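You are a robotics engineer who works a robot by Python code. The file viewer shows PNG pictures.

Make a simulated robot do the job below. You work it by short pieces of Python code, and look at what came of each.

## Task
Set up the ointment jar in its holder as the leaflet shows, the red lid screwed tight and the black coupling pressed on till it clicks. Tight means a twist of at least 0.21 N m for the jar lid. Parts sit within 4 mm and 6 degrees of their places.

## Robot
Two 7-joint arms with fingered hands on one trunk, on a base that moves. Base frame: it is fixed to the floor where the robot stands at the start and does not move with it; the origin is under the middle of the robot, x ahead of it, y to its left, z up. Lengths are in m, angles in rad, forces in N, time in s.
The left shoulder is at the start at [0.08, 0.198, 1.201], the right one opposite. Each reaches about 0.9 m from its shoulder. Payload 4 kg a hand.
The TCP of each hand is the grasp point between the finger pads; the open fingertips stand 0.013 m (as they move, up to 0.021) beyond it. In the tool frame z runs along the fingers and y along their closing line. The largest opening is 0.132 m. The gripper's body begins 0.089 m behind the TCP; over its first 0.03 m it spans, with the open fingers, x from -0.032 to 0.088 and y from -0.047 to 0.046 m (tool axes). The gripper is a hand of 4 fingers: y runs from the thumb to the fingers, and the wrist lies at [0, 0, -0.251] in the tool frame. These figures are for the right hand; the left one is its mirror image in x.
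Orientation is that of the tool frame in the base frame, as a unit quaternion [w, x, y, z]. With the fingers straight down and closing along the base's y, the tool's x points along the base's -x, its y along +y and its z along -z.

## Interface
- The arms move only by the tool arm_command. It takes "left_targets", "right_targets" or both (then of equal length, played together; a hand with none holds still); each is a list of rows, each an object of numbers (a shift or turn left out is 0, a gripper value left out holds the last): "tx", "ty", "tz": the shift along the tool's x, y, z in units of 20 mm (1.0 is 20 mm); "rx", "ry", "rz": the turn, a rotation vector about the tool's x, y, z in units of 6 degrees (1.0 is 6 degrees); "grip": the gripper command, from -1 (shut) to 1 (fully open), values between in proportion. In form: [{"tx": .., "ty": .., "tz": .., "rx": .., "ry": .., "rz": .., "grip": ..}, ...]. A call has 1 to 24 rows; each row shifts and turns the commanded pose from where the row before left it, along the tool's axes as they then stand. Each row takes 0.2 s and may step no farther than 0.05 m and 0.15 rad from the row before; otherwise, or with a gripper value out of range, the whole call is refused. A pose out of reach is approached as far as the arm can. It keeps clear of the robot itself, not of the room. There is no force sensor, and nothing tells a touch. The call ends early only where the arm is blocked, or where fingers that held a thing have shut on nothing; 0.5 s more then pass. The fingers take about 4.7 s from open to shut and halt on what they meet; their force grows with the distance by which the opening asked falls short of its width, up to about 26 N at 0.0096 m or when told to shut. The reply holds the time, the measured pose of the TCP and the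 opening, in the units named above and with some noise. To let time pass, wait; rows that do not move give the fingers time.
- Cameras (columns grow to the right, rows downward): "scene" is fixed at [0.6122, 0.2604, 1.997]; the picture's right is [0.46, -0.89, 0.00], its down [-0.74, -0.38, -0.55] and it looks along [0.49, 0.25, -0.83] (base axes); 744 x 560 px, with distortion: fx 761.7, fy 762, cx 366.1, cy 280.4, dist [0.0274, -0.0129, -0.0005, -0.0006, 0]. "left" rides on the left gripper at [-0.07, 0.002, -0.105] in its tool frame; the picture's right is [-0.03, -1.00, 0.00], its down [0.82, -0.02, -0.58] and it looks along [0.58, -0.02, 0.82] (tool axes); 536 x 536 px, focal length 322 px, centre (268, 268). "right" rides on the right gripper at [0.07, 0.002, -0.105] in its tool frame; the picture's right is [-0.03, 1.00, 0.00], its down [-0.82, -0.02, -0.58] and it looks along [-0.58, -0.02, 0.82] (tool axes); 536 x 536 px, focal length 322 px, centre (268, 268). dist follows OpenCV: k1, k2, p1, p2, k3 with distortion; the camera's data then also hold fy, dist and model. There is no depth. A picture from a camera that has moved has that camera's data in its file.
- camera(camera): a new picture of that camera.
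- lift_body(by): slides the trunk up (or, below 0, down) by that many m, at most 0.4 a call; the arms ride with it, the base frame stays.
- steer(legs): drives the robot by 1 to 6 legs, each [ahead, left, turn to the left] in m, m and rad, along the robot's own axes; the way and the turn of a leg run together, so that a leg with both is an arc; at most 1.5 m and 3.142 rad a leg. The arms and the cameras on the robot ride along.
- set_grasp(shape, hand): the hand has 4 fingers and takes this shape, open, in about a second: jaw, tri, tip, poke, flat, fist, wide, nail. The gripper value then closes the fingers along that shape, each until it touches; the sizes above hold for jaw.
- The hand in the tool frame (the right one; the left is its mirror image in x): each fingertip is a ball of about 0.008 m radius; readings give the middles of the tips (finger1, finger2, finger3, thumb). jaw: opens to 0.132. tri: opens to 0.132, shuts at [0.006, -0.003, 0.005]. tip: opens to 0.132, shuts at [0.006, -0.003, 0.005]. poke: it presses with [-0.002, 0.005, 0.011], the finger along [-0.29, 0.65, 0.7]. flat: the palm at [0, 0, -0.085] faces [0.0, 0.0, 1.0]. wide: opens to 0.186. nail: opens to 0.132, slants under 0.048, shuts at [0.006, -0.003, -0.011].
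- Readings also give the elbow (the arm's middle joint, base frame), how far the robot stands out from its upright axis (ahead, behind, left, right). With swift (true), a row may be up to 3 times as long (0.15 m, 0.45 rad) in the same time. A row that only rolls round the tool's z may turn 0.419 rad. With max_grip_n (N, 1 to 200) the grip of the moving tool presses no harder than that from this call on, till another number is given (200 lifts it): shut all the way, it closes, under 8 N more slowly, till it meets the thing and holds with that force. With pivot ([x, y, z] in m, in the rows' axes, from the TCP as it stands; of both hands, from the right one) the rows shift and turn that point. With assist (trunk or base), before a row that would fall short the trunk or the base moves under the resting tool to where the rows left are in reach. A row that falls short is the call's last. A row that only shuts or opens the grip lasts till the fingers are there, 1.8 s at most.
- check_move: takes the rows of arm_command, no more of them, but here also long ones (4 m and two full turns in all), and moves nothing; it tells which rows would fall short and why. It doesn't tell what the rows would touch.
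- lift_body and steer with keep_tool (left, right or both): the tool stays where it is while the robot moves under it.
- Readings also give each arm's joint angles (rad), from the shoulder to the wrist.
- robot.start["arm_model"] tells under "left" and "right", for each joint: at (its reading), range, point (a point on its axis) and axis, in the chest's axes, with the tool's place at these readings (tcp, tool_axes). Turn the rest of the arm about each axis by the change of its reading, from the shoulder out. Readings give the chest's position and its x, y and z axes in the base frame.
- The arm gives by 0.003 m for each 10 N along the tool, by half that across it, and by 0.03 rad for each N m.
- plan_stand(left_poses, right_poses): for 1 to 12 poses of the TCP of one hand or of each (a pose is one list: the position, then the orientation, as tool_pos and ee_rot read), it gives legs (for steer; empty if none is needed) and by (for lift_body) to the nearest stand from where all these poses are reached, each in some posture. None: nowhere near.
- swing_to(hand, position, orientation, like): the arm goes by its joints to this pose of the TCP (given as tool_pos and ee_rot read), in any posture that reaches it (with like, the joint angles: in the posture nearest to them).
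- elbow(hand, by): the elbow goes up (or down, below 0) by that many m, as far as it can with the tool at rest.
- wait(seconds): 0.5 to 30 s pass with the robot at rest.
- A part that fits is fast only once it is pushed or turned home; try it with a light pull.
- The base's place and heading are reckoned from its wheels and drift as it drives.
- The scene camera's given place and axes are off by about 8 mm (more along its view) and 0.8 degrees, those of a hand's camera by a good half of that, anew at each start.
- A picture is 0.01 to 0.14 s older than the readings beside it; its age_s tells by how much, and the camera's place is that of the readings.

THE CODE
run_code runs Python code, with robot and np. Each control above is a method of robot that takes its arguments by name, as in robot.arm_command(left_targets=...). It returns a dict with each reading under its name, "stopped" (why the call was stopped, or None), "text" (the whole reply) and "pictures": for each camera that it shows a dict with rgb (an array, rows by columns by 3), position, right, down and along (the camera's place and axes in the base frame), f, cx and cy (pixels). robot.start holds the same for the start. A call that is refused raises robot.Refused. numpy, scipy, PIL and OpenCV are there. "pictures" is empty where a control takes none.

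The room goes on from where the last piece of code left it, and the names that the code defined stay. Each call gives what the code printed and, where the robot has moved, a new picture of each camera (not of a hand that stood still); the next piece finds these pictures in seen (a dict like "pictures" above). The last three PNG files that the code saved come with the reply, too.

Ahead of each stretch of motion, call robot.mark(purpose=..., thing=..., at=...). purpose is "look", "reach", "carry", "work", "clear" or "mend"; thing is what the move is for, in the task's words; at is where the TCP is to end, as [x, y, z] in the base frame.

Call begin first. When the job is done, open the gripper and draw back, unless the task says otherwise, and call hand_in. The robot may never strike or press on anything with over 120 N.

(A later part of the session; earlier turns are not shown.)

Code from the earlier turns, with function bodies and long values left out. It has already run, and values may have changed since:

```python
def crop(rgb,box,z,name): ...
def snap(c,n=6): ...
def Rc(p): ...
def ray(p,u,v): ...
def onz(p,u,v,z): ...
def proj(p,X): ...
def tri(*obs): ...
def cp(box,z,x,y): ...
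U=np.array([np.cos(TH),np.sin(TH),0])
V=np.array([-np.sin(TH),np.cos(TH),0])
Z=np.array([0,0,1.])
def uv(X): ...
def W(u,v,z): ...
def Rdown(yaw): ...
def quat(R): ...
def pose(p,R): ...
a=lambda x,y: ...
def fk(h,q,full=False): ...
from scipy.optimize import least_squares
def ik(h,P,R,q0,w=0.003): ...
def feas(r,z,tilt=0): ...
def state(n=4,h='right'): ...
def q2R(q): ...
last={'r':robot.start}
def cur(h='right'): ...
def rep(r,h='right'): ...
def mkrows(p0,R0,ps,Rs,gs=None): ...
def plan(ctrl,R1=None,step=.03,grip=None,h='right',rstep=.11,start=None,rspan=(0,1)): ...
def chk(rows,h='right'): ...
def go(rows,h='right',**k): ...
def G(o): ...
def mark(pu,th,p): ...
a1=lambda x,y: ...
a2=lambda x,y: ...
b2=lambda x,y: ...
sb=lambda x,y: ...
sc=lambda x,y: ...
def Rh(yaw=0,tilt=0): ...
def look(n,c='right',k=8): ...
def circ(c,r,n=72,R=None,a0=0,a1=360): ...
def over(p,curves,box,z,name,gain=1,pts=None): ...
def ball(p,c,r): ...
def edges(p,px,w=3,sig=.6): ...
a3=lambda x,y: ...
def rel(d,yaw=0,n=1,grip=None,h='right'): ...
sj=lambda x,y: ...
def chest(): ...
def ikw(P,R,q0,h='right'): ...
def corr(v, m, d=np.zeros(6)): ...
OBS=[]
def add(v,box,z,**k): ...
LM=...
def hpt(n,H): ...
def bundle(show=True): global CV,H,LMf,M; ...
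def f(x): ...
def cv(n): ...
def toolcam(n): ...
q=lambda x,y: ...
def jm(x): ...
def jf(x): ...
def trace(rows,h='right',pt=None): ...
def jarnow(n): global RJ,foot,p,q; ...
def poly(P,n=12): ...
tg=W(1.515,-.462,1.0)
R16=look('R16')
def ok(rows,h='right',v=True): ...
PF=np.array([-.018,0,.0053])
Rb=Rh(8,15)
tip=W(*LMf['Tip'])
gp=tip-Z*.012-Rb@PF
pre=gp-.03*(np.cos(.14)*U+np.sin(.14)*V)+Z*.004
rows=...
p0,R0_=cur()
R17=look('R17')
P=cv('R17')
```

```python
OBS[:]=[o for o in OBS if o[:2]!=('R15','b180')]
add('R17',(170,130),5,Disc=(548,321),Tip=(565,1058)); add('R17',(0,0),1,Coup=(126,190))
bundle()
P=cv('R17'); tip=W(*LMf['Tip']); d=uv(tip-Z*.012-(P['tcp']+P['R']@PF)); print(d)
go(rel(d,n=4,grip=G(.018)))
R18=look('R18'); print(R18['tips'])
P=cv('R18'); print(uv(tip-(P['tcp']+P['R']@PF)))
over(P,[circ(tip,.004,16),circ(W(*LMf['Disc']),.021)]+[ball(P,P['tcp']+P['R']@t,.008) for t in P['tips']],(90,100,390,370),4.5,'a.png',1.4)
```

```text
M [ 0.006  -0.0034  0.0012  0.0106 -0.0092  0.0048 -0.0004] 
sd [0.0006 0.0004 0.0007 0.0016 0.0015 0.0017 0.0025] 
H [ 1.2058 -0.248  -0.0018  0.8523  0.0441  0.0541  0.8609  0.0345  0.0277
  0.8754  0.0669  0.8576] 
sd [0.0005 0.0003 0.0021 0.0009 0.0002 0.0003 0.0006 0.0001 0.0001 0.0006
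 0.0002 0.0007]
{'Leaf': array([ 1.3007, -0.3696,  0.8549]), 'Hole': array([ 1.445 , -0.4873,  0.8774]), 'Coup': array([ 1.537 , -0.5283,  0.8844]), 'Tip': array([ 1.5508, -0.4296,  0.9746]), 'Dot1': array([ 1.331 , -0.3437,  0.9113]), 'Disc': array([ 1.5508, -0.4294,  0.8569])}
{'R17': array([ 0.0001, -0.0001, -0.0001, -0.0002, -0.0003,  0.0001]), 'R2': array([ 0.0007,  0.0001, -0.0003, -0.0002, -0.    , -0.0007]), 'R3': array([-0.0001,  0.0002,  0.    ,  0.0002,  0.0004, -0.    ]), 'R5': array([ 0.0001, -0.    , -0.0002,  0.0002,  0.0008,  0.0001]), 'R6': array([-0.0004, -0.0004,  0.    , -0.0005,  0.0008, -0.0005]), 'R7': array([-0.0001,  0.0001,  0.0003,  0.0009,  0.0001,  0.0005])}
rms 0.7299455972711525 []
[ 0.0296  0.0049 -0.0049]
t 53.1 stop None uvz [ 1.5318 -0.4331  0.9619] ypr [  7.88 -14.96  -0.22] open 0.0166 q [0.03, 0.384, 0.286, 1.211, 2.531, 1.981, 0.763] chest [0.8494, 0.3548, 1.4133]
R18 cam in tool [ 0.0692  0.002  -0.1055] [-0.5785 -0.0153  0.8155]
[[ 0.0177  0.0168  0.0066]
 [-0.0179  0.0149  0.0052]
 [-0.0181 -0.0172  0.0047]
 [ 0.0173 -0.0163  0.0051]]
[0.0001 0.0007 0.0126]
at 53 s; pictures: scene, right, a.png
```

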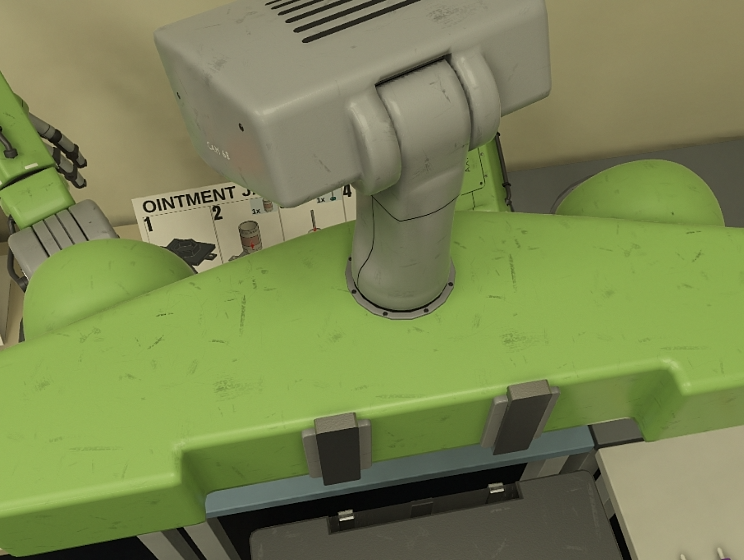

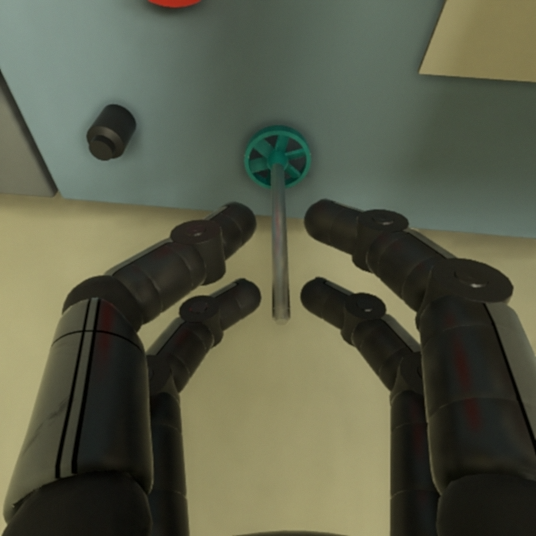

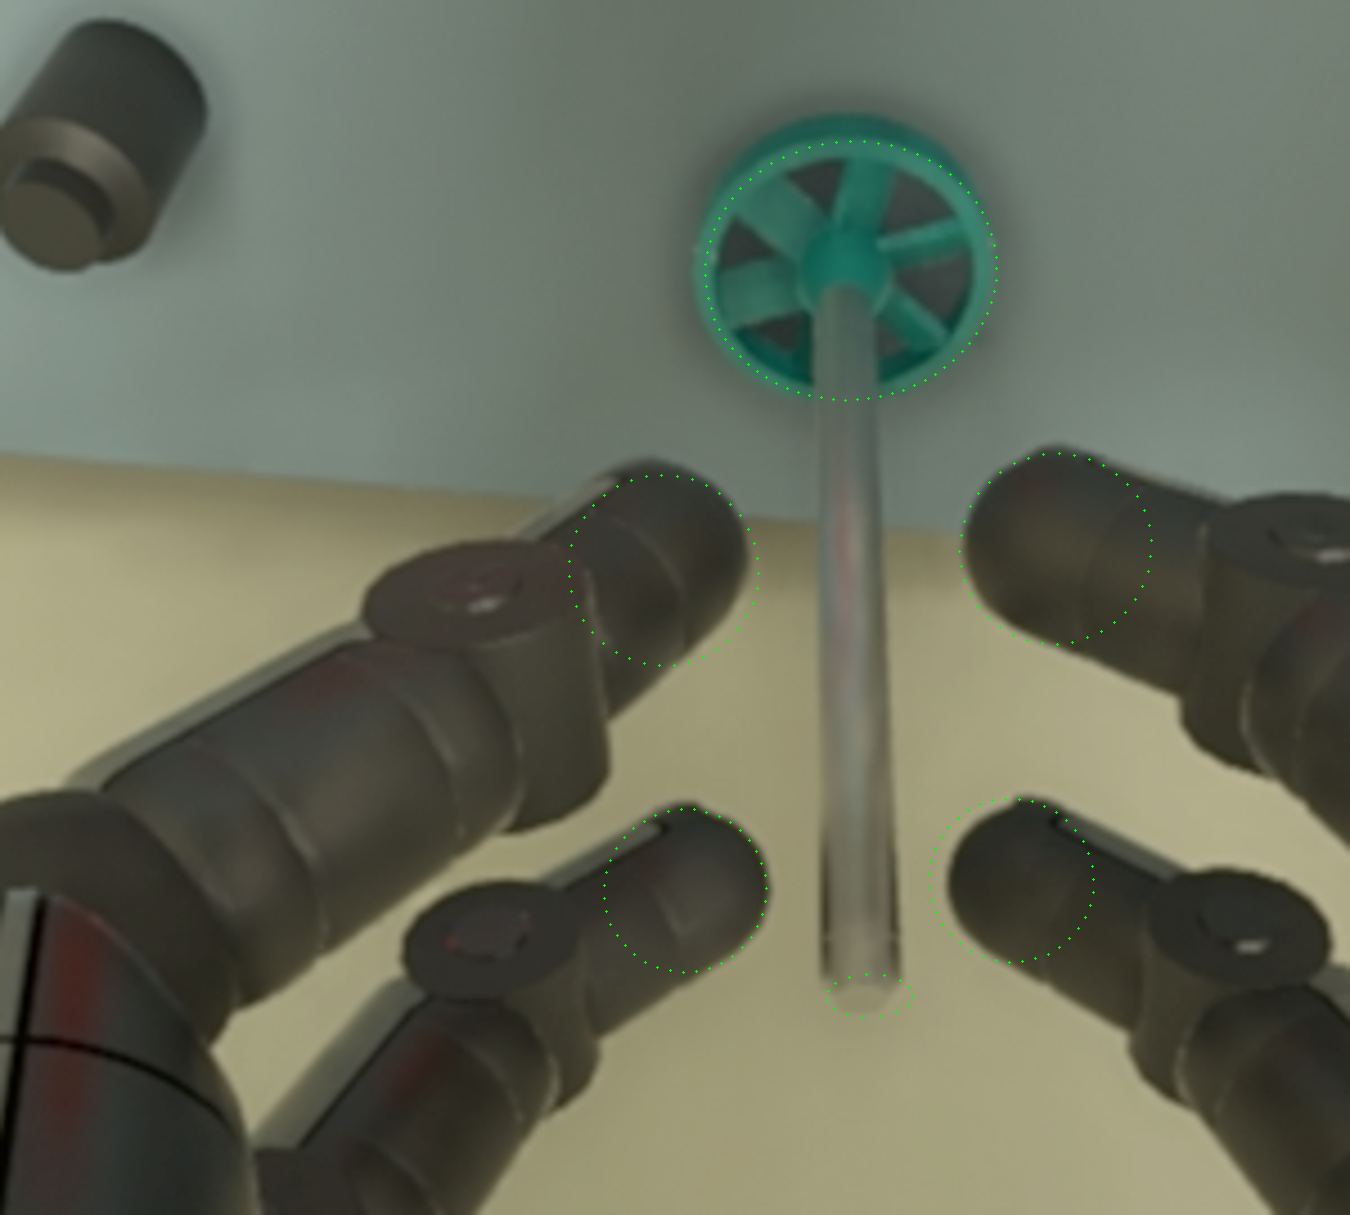

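```python
add('R18',(90,100),4.5,Disc=(846,272),Tip=(861,997),Coup=(52,226))
bundle(False); P=cv('R18'); tip=W(*LMf['Tip']); e=uv(tip-(P['tcp']+P['R']@PF)); print(e,LMf)
if abs(e[0])<.001:
    go([dict(grip=G(.0012))])
    R19=look('R19'); print(R19['tips'])
    over(R19,[],(90,100,390,370),4.5,'a.png',1.4)
```

```text
[-0.0006 -0.0001  0.0129] {'Leaf': array([ 1.3007, -0.3697,  0.8548]), 'Hole': array([ 1.4451, -0.4874,  0.8773]), 'Coup': array([ 1.5366, -0.5283,  0.8844]), 'Tip': array([ 1.5501, -0.43  ,  0.975 ]), 'Dot1': array([ 1.331 , -0.3438,  0.9113]), 'Disc': array([ 1.5499, -0.4298,  0.8572])}
t 54.6 stop None uvz [ 1.5318 -0.4332  0.9618] ypr [  7.88 -14.96  -0.22] open 0.0015 q [0.03, 0.384, 0.286, 1.211, 2.531, 1.981, 0.763] chest [0.8494, 0.3547, 1.4133]
R19 cam in tool [ 0.0692  0.002  -0.1056] [-0.5788 -0.0154  0.8154]
[[ 0.0181  0.0061  0.0035]
 [-0.0182  0.0098  0.0051]
 [-0.0183 -0.0101  0.007 ]
 [ 0.0184 -0.006   0.0042]]
at 55 s; pictures: scene, right, a.png
```

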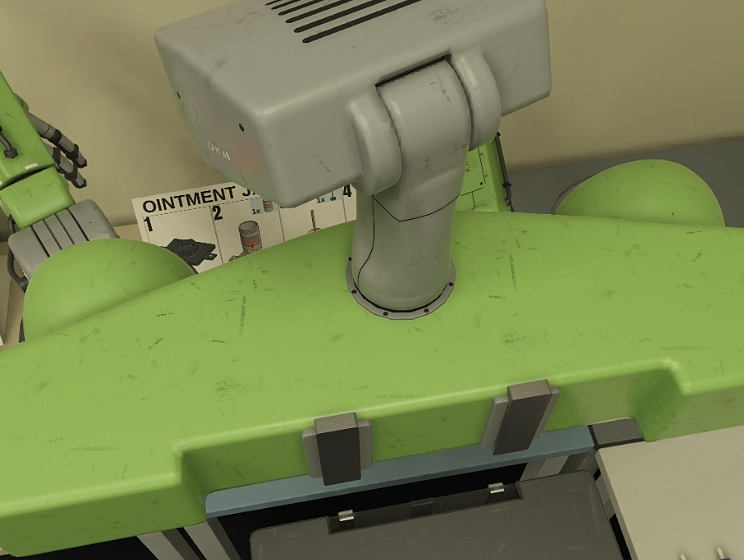

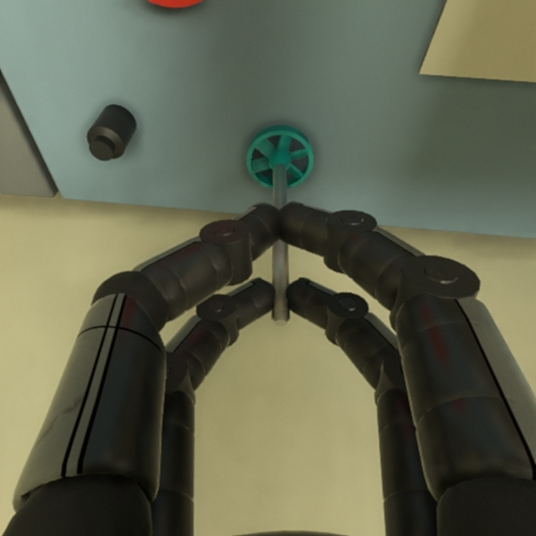

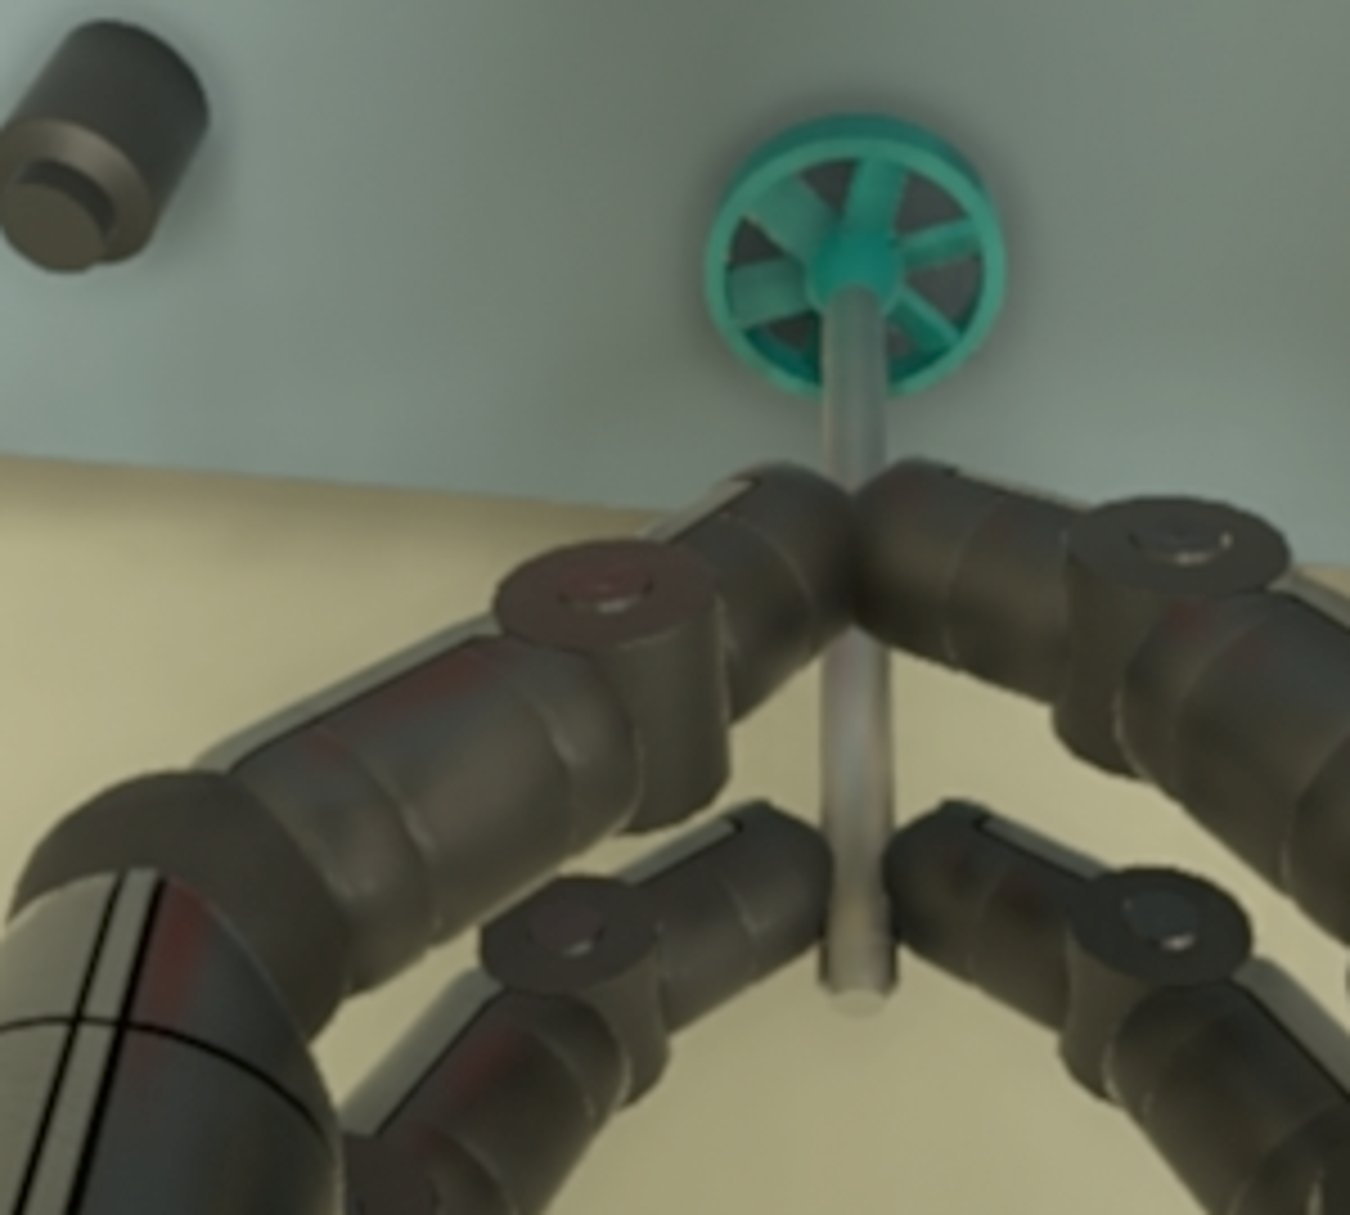

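```python
mark('carry','mixing blade',W(H[0]-.018,H[1],.99))
go(rel((-.002,0,.016),n=3))
R20=look('R20'); print(R20['tips'])
over(R20,[],(90,100,390,370),4.5,'a.png',1.4)
```

```text
t 55.7 stop None uvz [ 1.5302 -0.4319  0.9784] ypr [  7.88 -14.96  -0.22] open 0.0062 q [0.031, 0.372, 0.319, 1.232, 2.496, 2.044, 0.73] chest [0.8494, 0.3547, 1.4133]
R20 cam in tool [ 0.0698 -0.0003 -0.1041] [-0.5779 -0.0148  0.816 ]
[[ 0.0175  0.0061  0.0032]
 [-0.0175  0.0098  0.0048]
 [-0.0183 -0.0101  0.007 ]
 [ 0.018  -0.0093  0.004 ]]
at 56 s; pictures: scene, right, a.png
```

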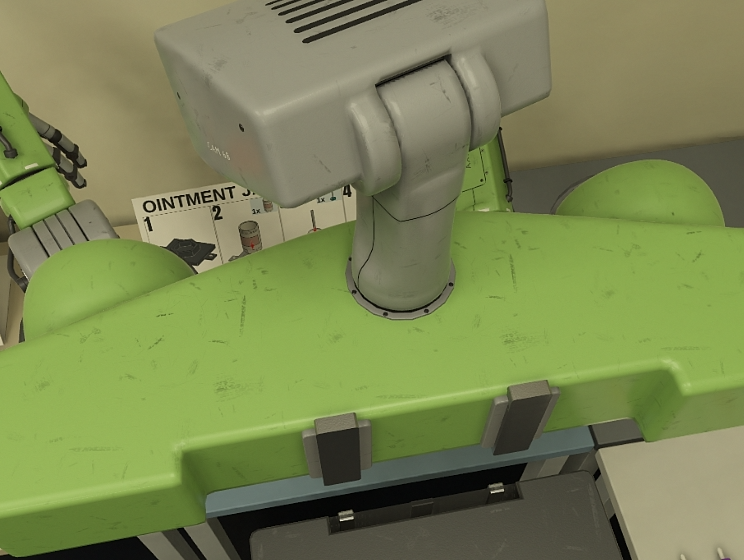

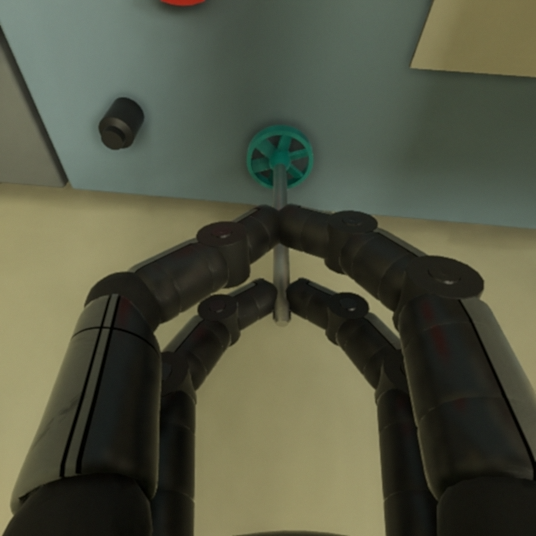

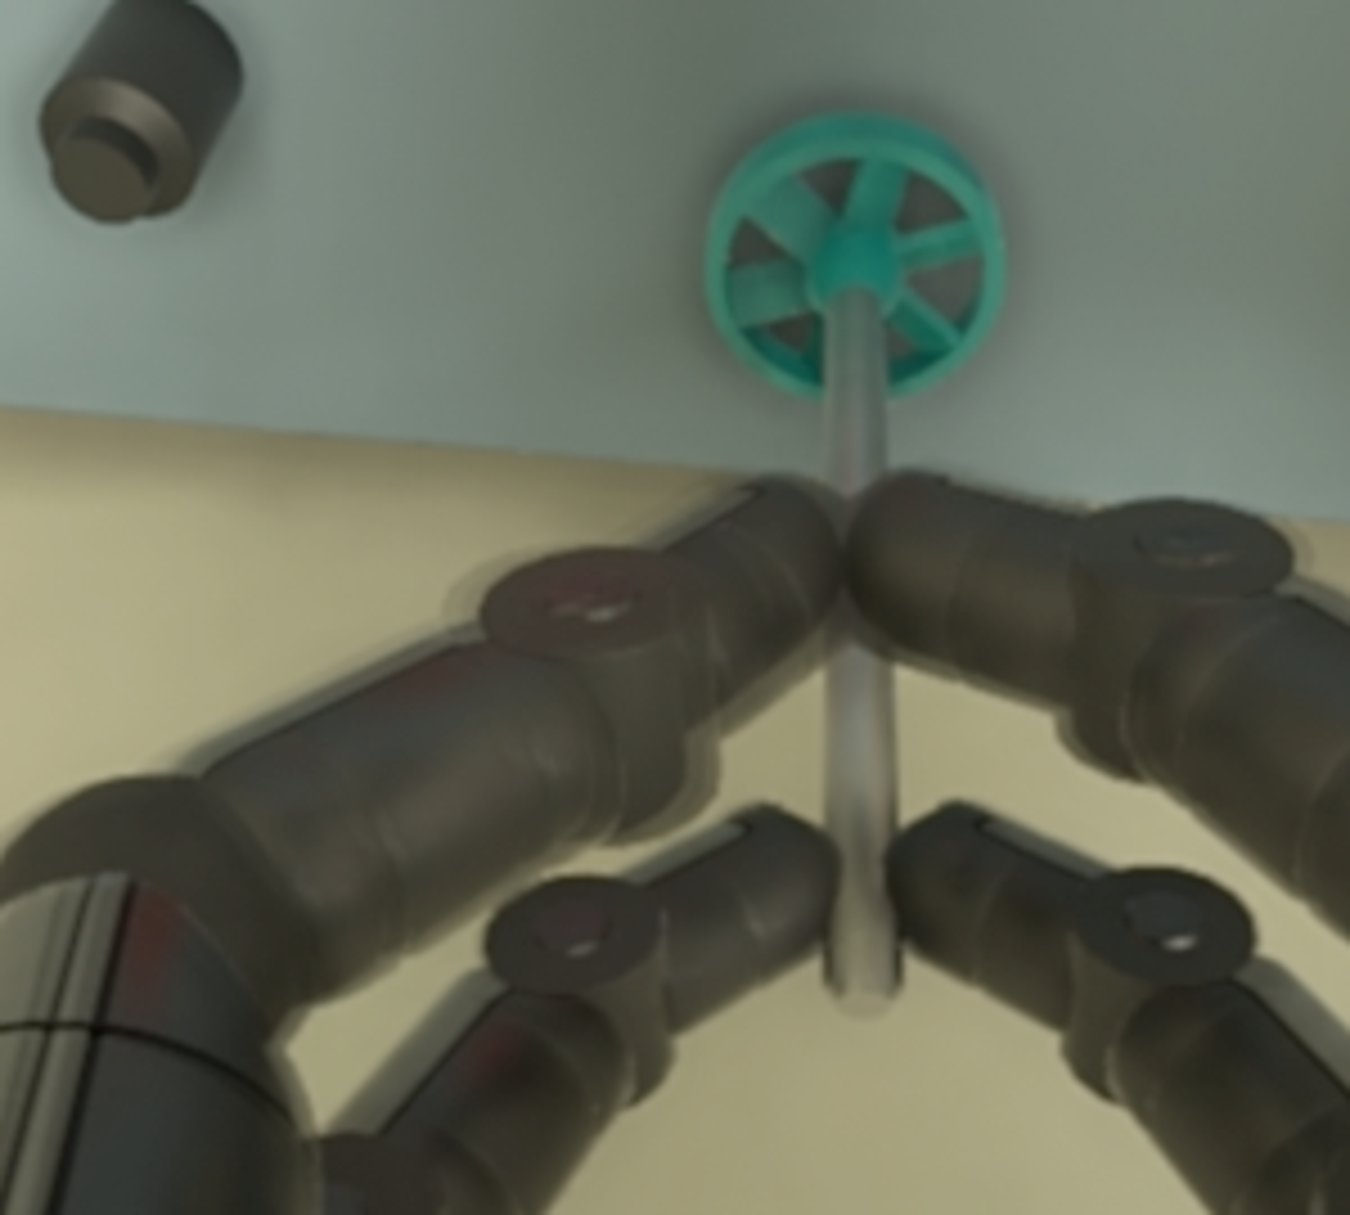

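```python
Rj=Rh(15,15); L=.9621-H[3]
hv=W(H[0],H[1],.9445+.008+L)-Rj@PF
p0,_=cur()
rows=plan([p0+W(-.04,-.01,.035),W(1.33,-.455,1.02),W(1.19,-.40,1.055),hv+W(-.005,-.05,.018),hv],Rj,step=.028)
print(len(rows))
if ok(rows):
    go(rows)
    R21=look('R21',k=4); print(R21['tips'])
    over(R21,[],(190,60,390,340),4.5,'a.png',1.3)
```

```text
23
every row is in reach
right fingertips at the last pose, as now bent (base frame): [[1.085, 0.504, 1.056], [1.103, 0.535, 1.062], [1.116, 0.524, 1.062], [1.092, 0.498, 1.056]]
t 61.2 stop None uvz [ 1.187  -0.2518  1.0627] ypr [ 15.08 -14.85  -0.24] open 0.011 q [-0.792, -0.696, 0.935, 2.044, 1.726, 2.827, 0.754] chest [0.8483, 0.3552, 1.4173]
R21 cam in tool [ 0.0702 -0.0012 -0.1041] [-0.5769 -0.0149  0.8166]
[[ 0.0187  0.0075  0.0029]
 [-0.0175  0.0098  0.0048]
 [-0.0177 -0.01    0.0053]
 [ 0.0186 -0.01    0.0011]]
at 62 s; pictures: scene, right, a.png
```

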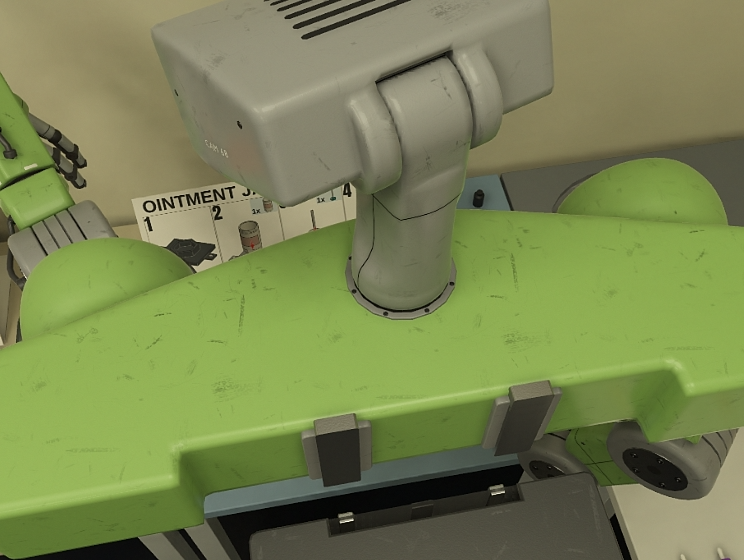

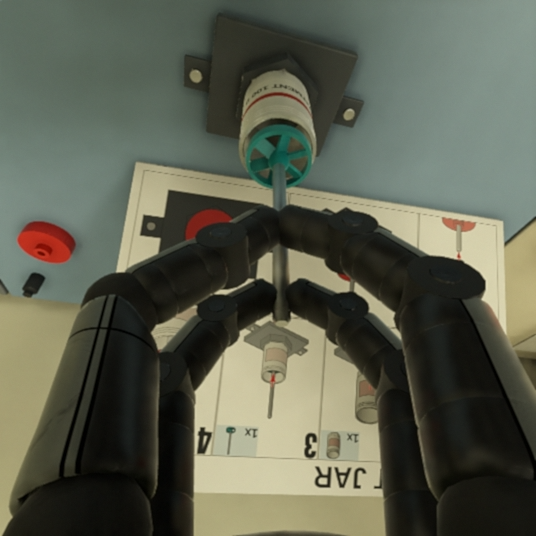

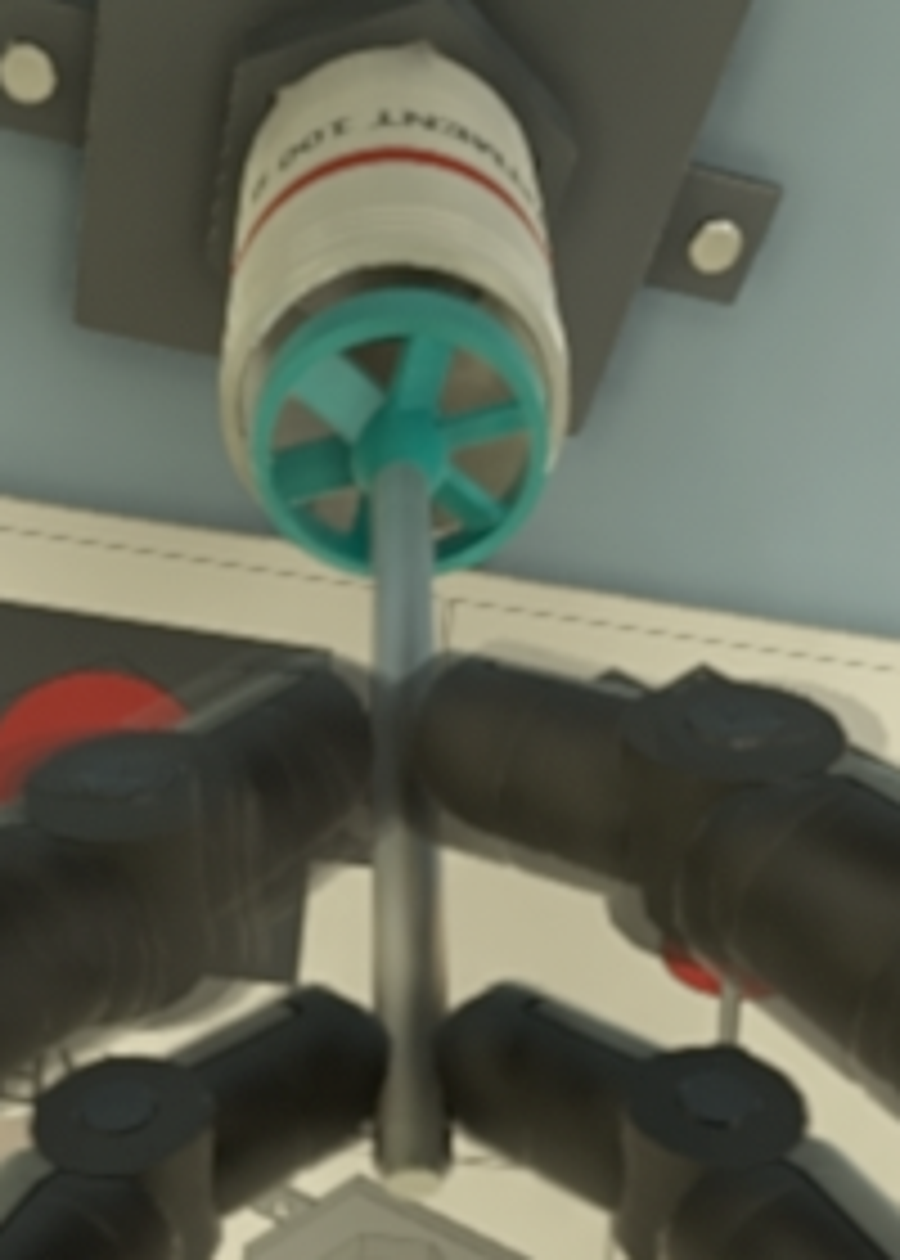

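```python
add('R21',(190,60),4.5,sr=(29,75),sl=(716,249),pfr=(74,323),pfl=(577,436)); add('R21',(0,0),1,Leaf=(135.5,162),Hole=(42,249.5))
bundle(False); P=cv('R21'); k=lambda x,y:cp((190,60),4.5,x,y)
ZR=H[6]+.0836
def f(x): return [np.linalg.norm(onz(P,*k(*q),ZR)-W(x[0],x[1],ZR))-r for q,r in(((219,400),x[2]),((569,395),x[2]),((240,478),x[2]),((551,470),x[2]),((397,264),x[2]-.0037),((310,288),x[2]-.0037),((480,285),x[2]-.0037))]
s=least_squares(f,[H[0],H[1],.026]); print(s.x,s.fun,H[:2]); JC=s.x[:2]
dist=np.linalg.norm(W(*LMf['Disc'])-CV['R18']['position']); o,d=ray(P,*k(401,444)); D=uv(o+d*dist); print('disc',D,'bottom',D[2]-(LMf['Disc'][2]-H[3]),'pinch',uv(P['tcp']+P['R']@PF))
dd=np.r_[JC-D[:2],ZR+.001-(D[2]-(LMf['Disc'][2]-H[3]))]; print(dd)
if np.linalg.norm(dd[:2])<.003:
    go(rel(dd,n=2)); R22=look('R22',k=3); over(R22,[],(215,80,345,210),8,'a.png',1.3)
```

```text
[ 1.2051 -0.248   0.0263] [-0.0001 -0.0002  0.      0.0001 -0.0001  0.      0.0002] [ 1.2057 -0.2482]
disc [ 1.2027 -0.2477  0.9566] bottom 0.9519065379958297 pinch [ 1.2052 -0.2479  1.0622]
[ 0.0024 -0.0003 -0.0064]
t 64.6 stop None uvz [ 1.1895 -0.2518  1.0563] ypr [ 15.06 -14.8   -0.08] open 0.0075 q [-0.782, -0.677, 0.892, 2.051, 1.787, 2.766, 0.805] chest [0.8481, 0.354, 1.4188]
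R22 cam in tool [ 0.07    0.0001 -0.1038] [-0.5787 -0.0143  0.8155]
at 65 s; pictures: scene, right, a.png
```

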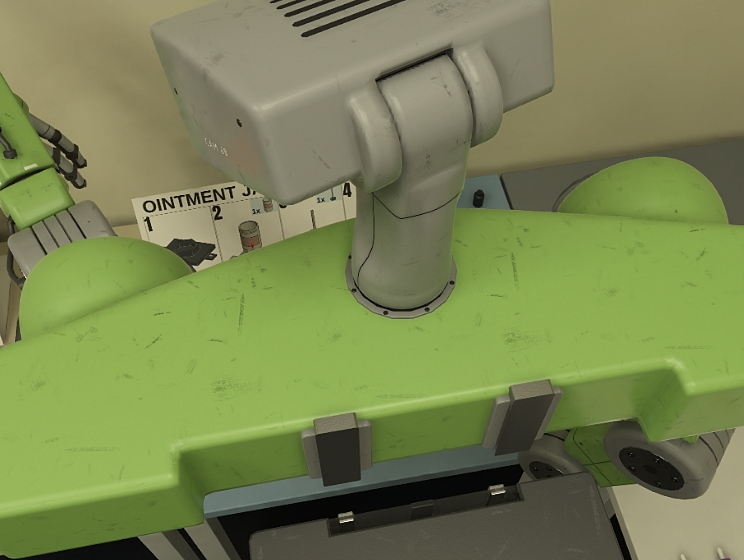

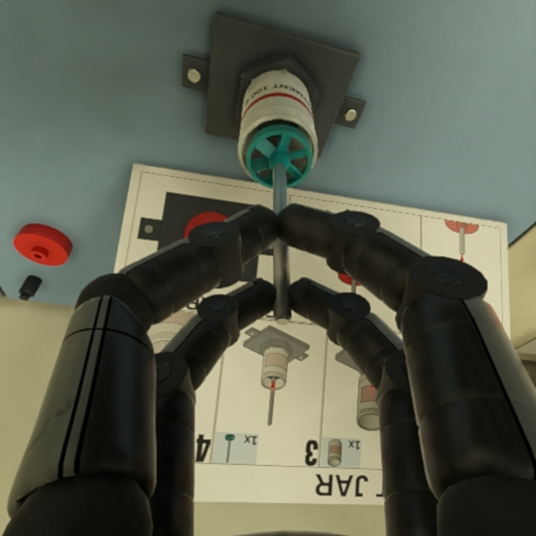

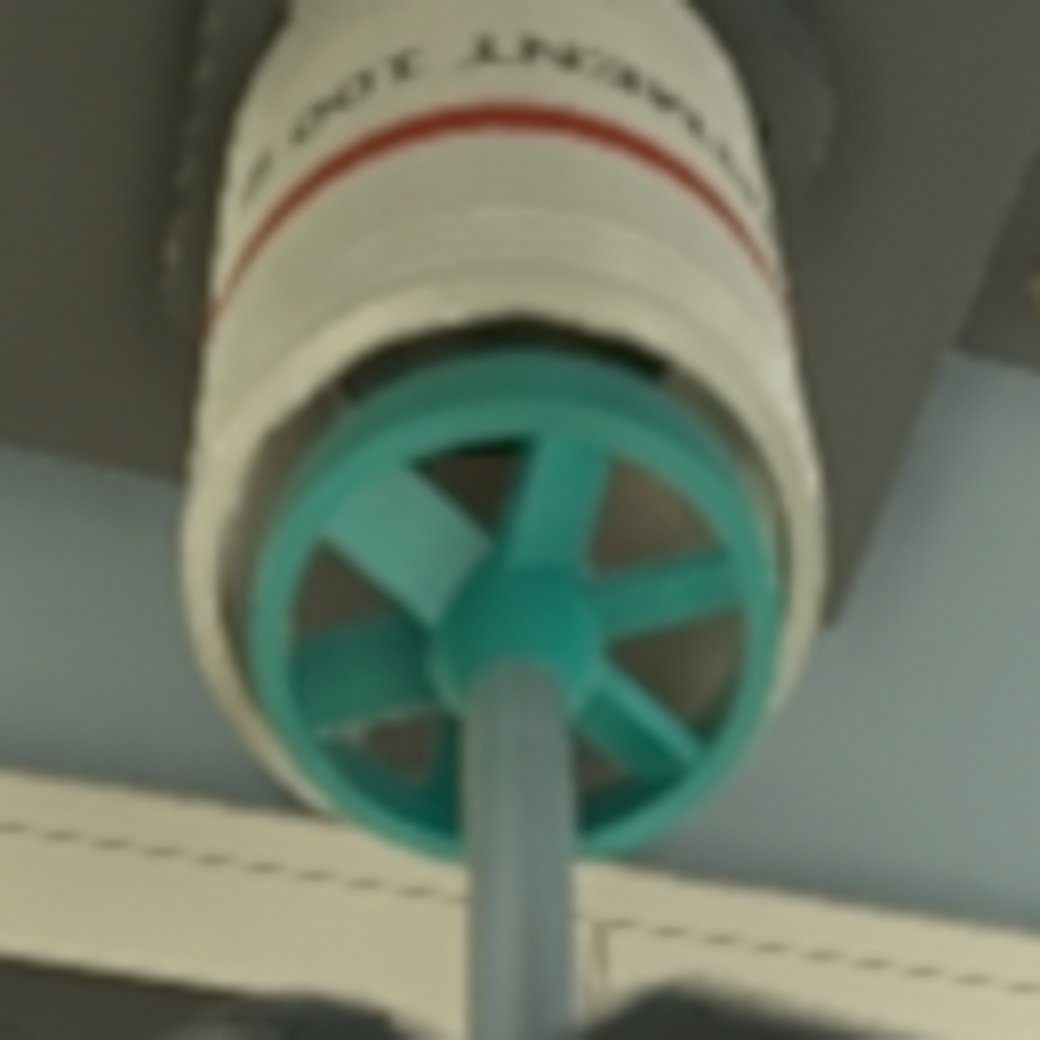

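```python
rows=rel((-.0002,-.0006,-.002))+rel((0,0,-.012),n=2)+rel((-.001,0,-.042),n=4)+rel((-.0003,0,-.009),n=2)
if ok(rows):
    go(rows); R23=look('R23',k=3); over(R23,[],(180,70,390,350),4.5,'a.png',1.3); print(R23['tips'])
```

```text
every row is in reach
right fingertips at the last pose, as now bent (base frame): [[1.086, 0.504, 0.985], [1.105, 0.535, 0.991], [1.118, 0.525, 0.991], [1.094, 0.498, 0.985]]
t 69.5 stop None uvz [ 1.1872 -0.2523  0.9932] ypr [ 15.09 -15.01   0.07] open 0.0094 q [-0.789, -0.618, 0.623, 2.091, 2.112, 2.374, 1.154] chest [0.8457, 0.3529, 1.4183]
R23 cam in tool [ 0.0682  0.0017 -0.1034] [-0.5761 -0.0164  0.8172]
[[ 0.0188  0.0058  0.0019]
 [-0.0175  0.0098  0.0048]
 [-0.018  -0.0087  0.0051]
 [ 0.018  -0.0072  0.0018]]
at 70 s; pictures: scene, right, a.png
```

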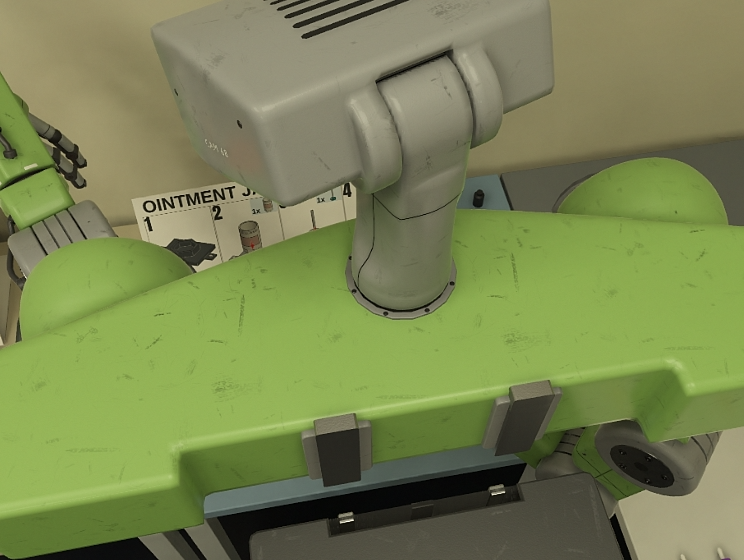

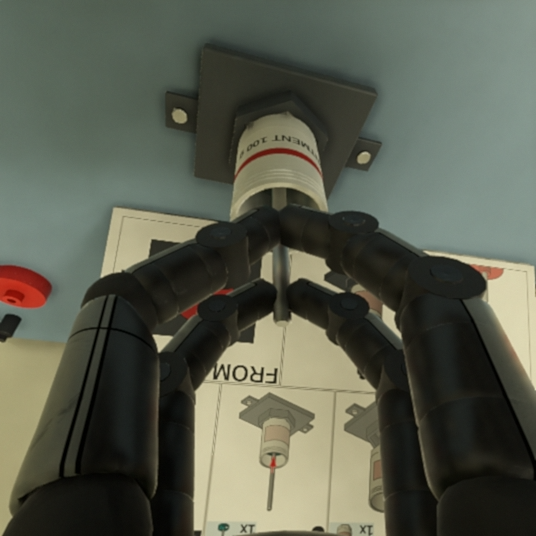

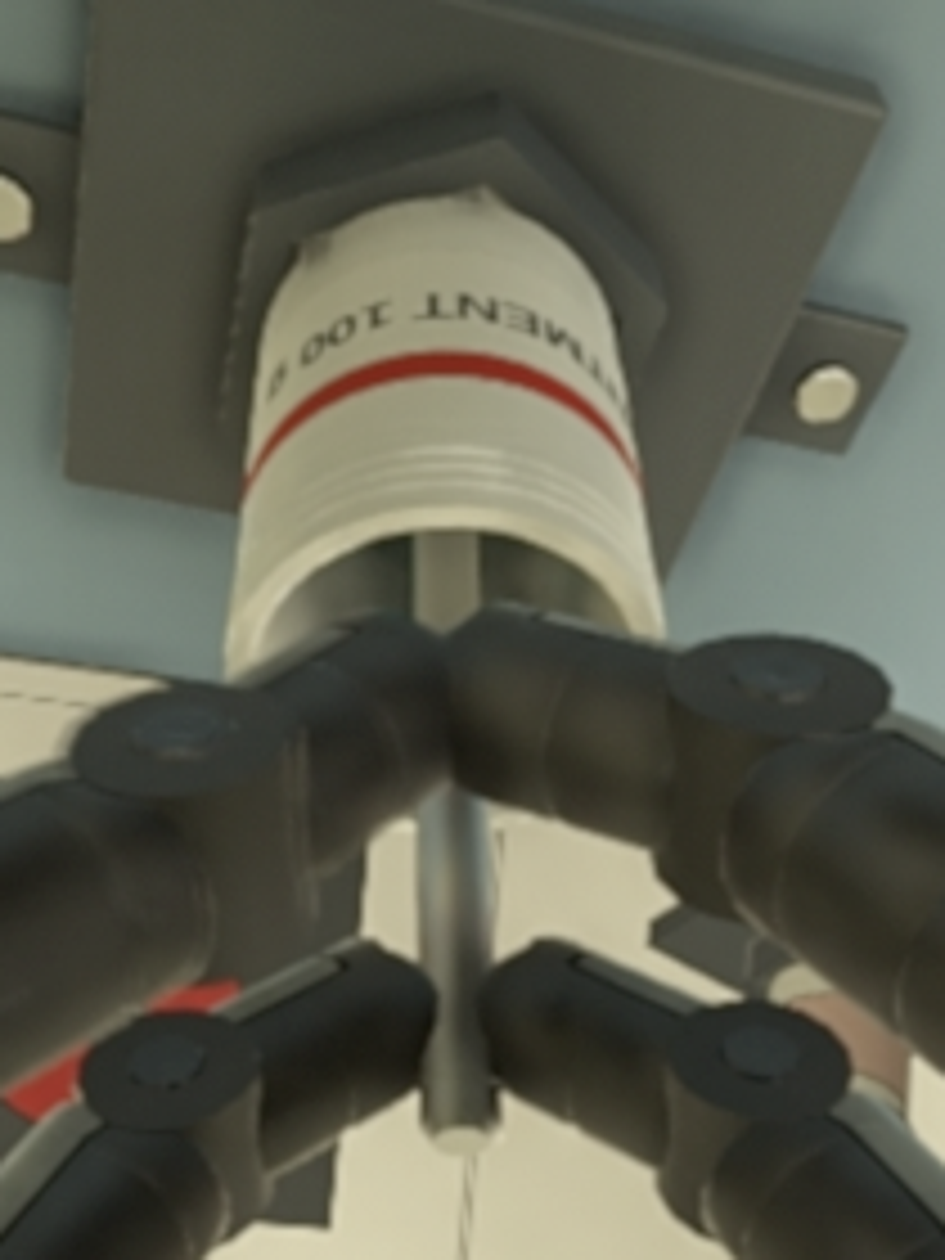

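```python
go(rel((0,0,-.0028)))
mark('clear','mixing blade',W(1.19,-.30,1.02))
go([dict(grip=G(.03))])
R24=look('R24'); over(R24,[],(150,30,400,350),4,'a.png',1.4); print(R24['tips'])
```

```text
t 72.7 stop None uvz [ 1.188  -0.2531  0.9904] ypr [ 15.08 -15.16   0.13] open 0.0085 q [-0.789, -0.616, 0.614, 2.093, 2.119, 2.363, 1.162] chest [0.8458, 0.3531, 1.4183]
t 73.9 stop None uvz [ 1.1878 -0.2522  0.9883] ypr [ 14.96 -14.91  -0.12] open 0.0318 q [-0.785, -0.614, 0.611, 2.089, 2.124, 2.36, 1.162] chest [0.8461, 0.3532, 1.4183]
R24 cam in tool [ 0.0693  0.0003 -0.1041] [-0.577  -0.0139  0.8166]
[[ 0.0174  0.0245  0.0062]
 [-0.0186  0.0235  0.0041]
 [-0.0182 -0.0233  0.0047]
 [ 0.0178 -0.025   0.0056]]
at 74 s; pictures: scene, right, a.png
```

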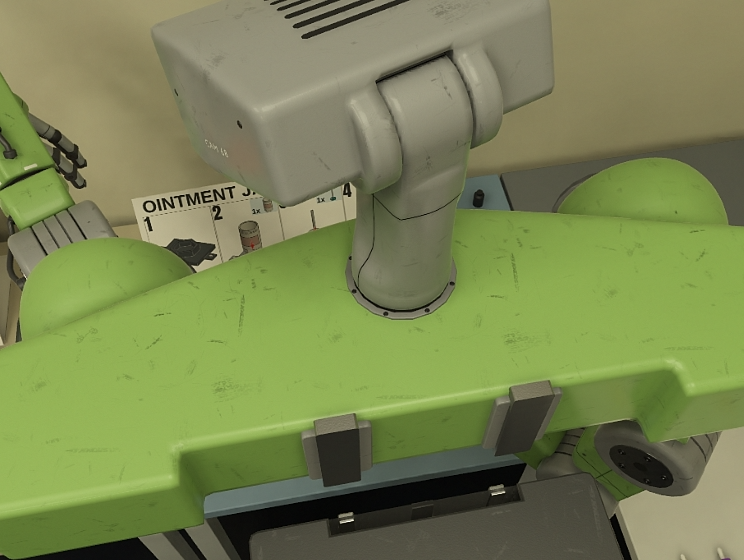

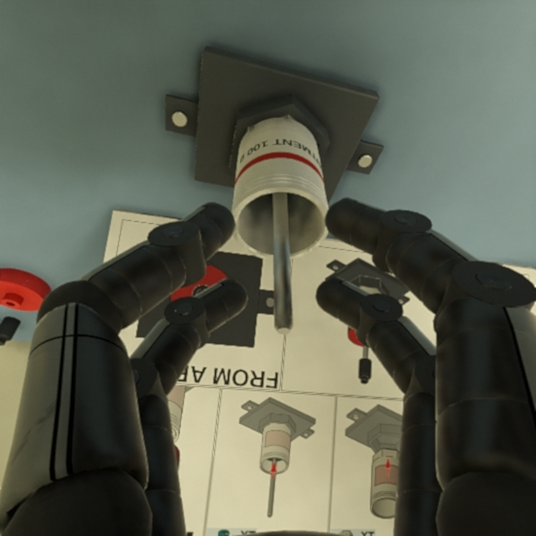

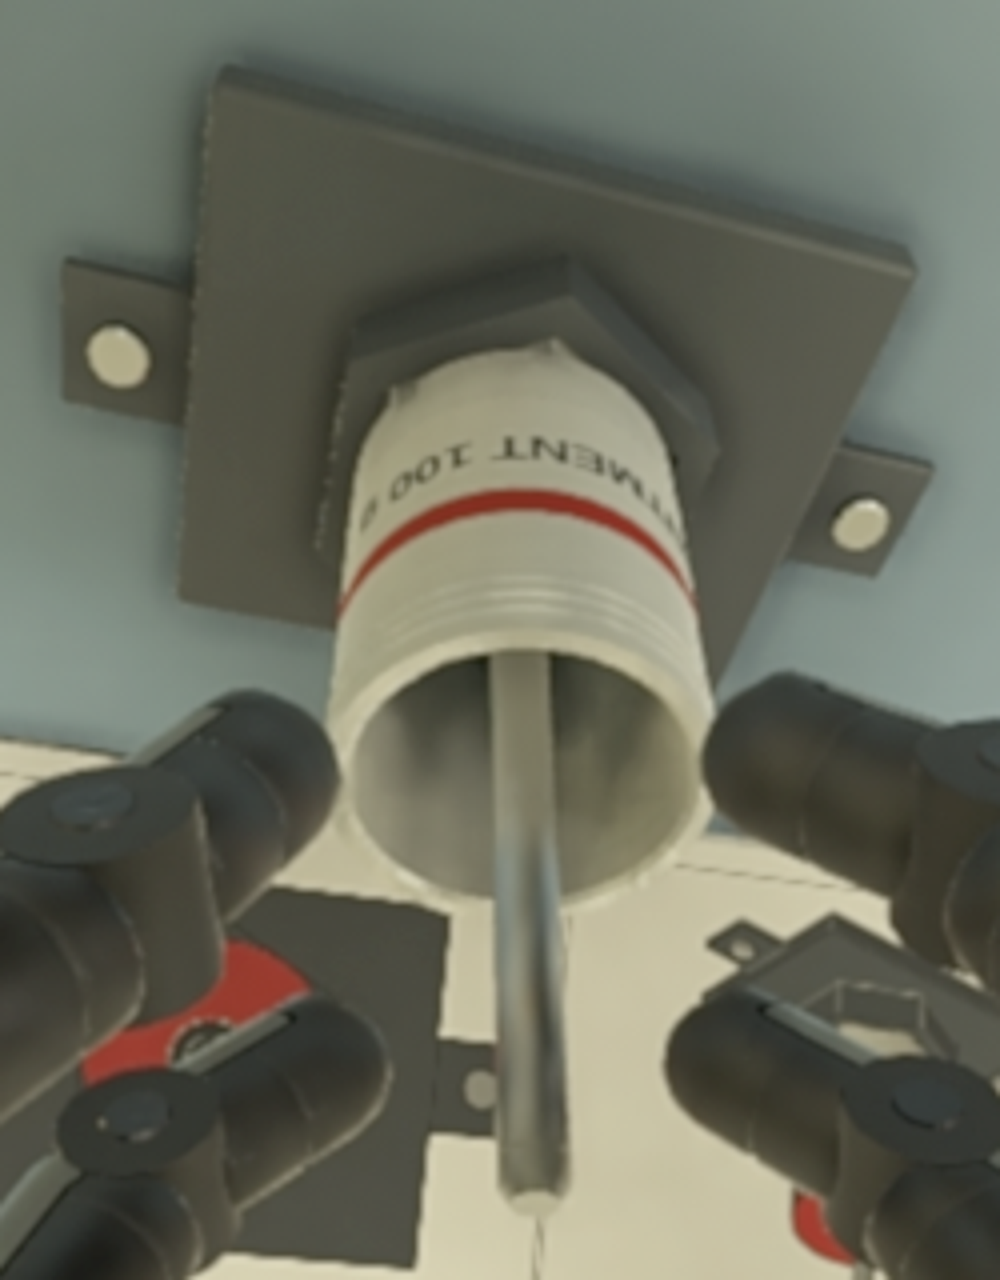

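```python
add('R24',(150,30),4,sr=(119,358),sl=(861,526),pfr=(178,598),pnl=(918,270),pnr=(216,85),gnl=(907,245),o180=(570,295),b180=(567,256),o240=(352,362),Tip2=(534,1205))
LM['Tip2']=[1.205,-.248,1.004]
p0,_=cur(); tg=W(1.20,-.365,1.0)
rows=plan([p0+W(-.005,0,.045),W(1.185,-.31,1.03),tg],Rh(65,3),step=.022,grip=G(.07),rspan=(.1,1)); print(len(rows))
if ok(rows):
    go(rows); mark('reach','red lid',W(1.445,-.4874,.868))
    rep(robot.set_grasp(shape='jaw',hand='right'))
    R25=look('R25'); over(R25,[],(150,130,450,460),4,'a.png',1.4)
```

```text
12
every row is in reach
right fingertips at the last pose, as now bent (base frame): [[1.157, 0.41, 0.993], [1.152, 0.445, 0.996], [1.196, 0.455, 0.996], [1.206, 0.42, 0.994]]
t 76.8 stop None uvz [ 1.2001 -0.3654  1.    ] ypr [64.92 -3.19  0.07] open 0.0695 q [-0.209, -0.946, 1.175, 1.763, 2.161, 2.559, -0.361] chest [0.847, 0.3538, 1.4138]
t 77.7 stop None uvz [ 1.2006 -0.3655  0.9998] ypr [64.92 -3.19  0.07] open 0.1311 q [-0.209, -0.944, 1.173, 1.763, 2.161, 2.557, -0.36] chest [0.8469, 0.3538, 1.4138]
R25 cam in tool [ 0.07    0.0015 -0.1048] [-0.577  -0.0174  0.8165]
at 78 s; pictures: scene, right, a.png
```

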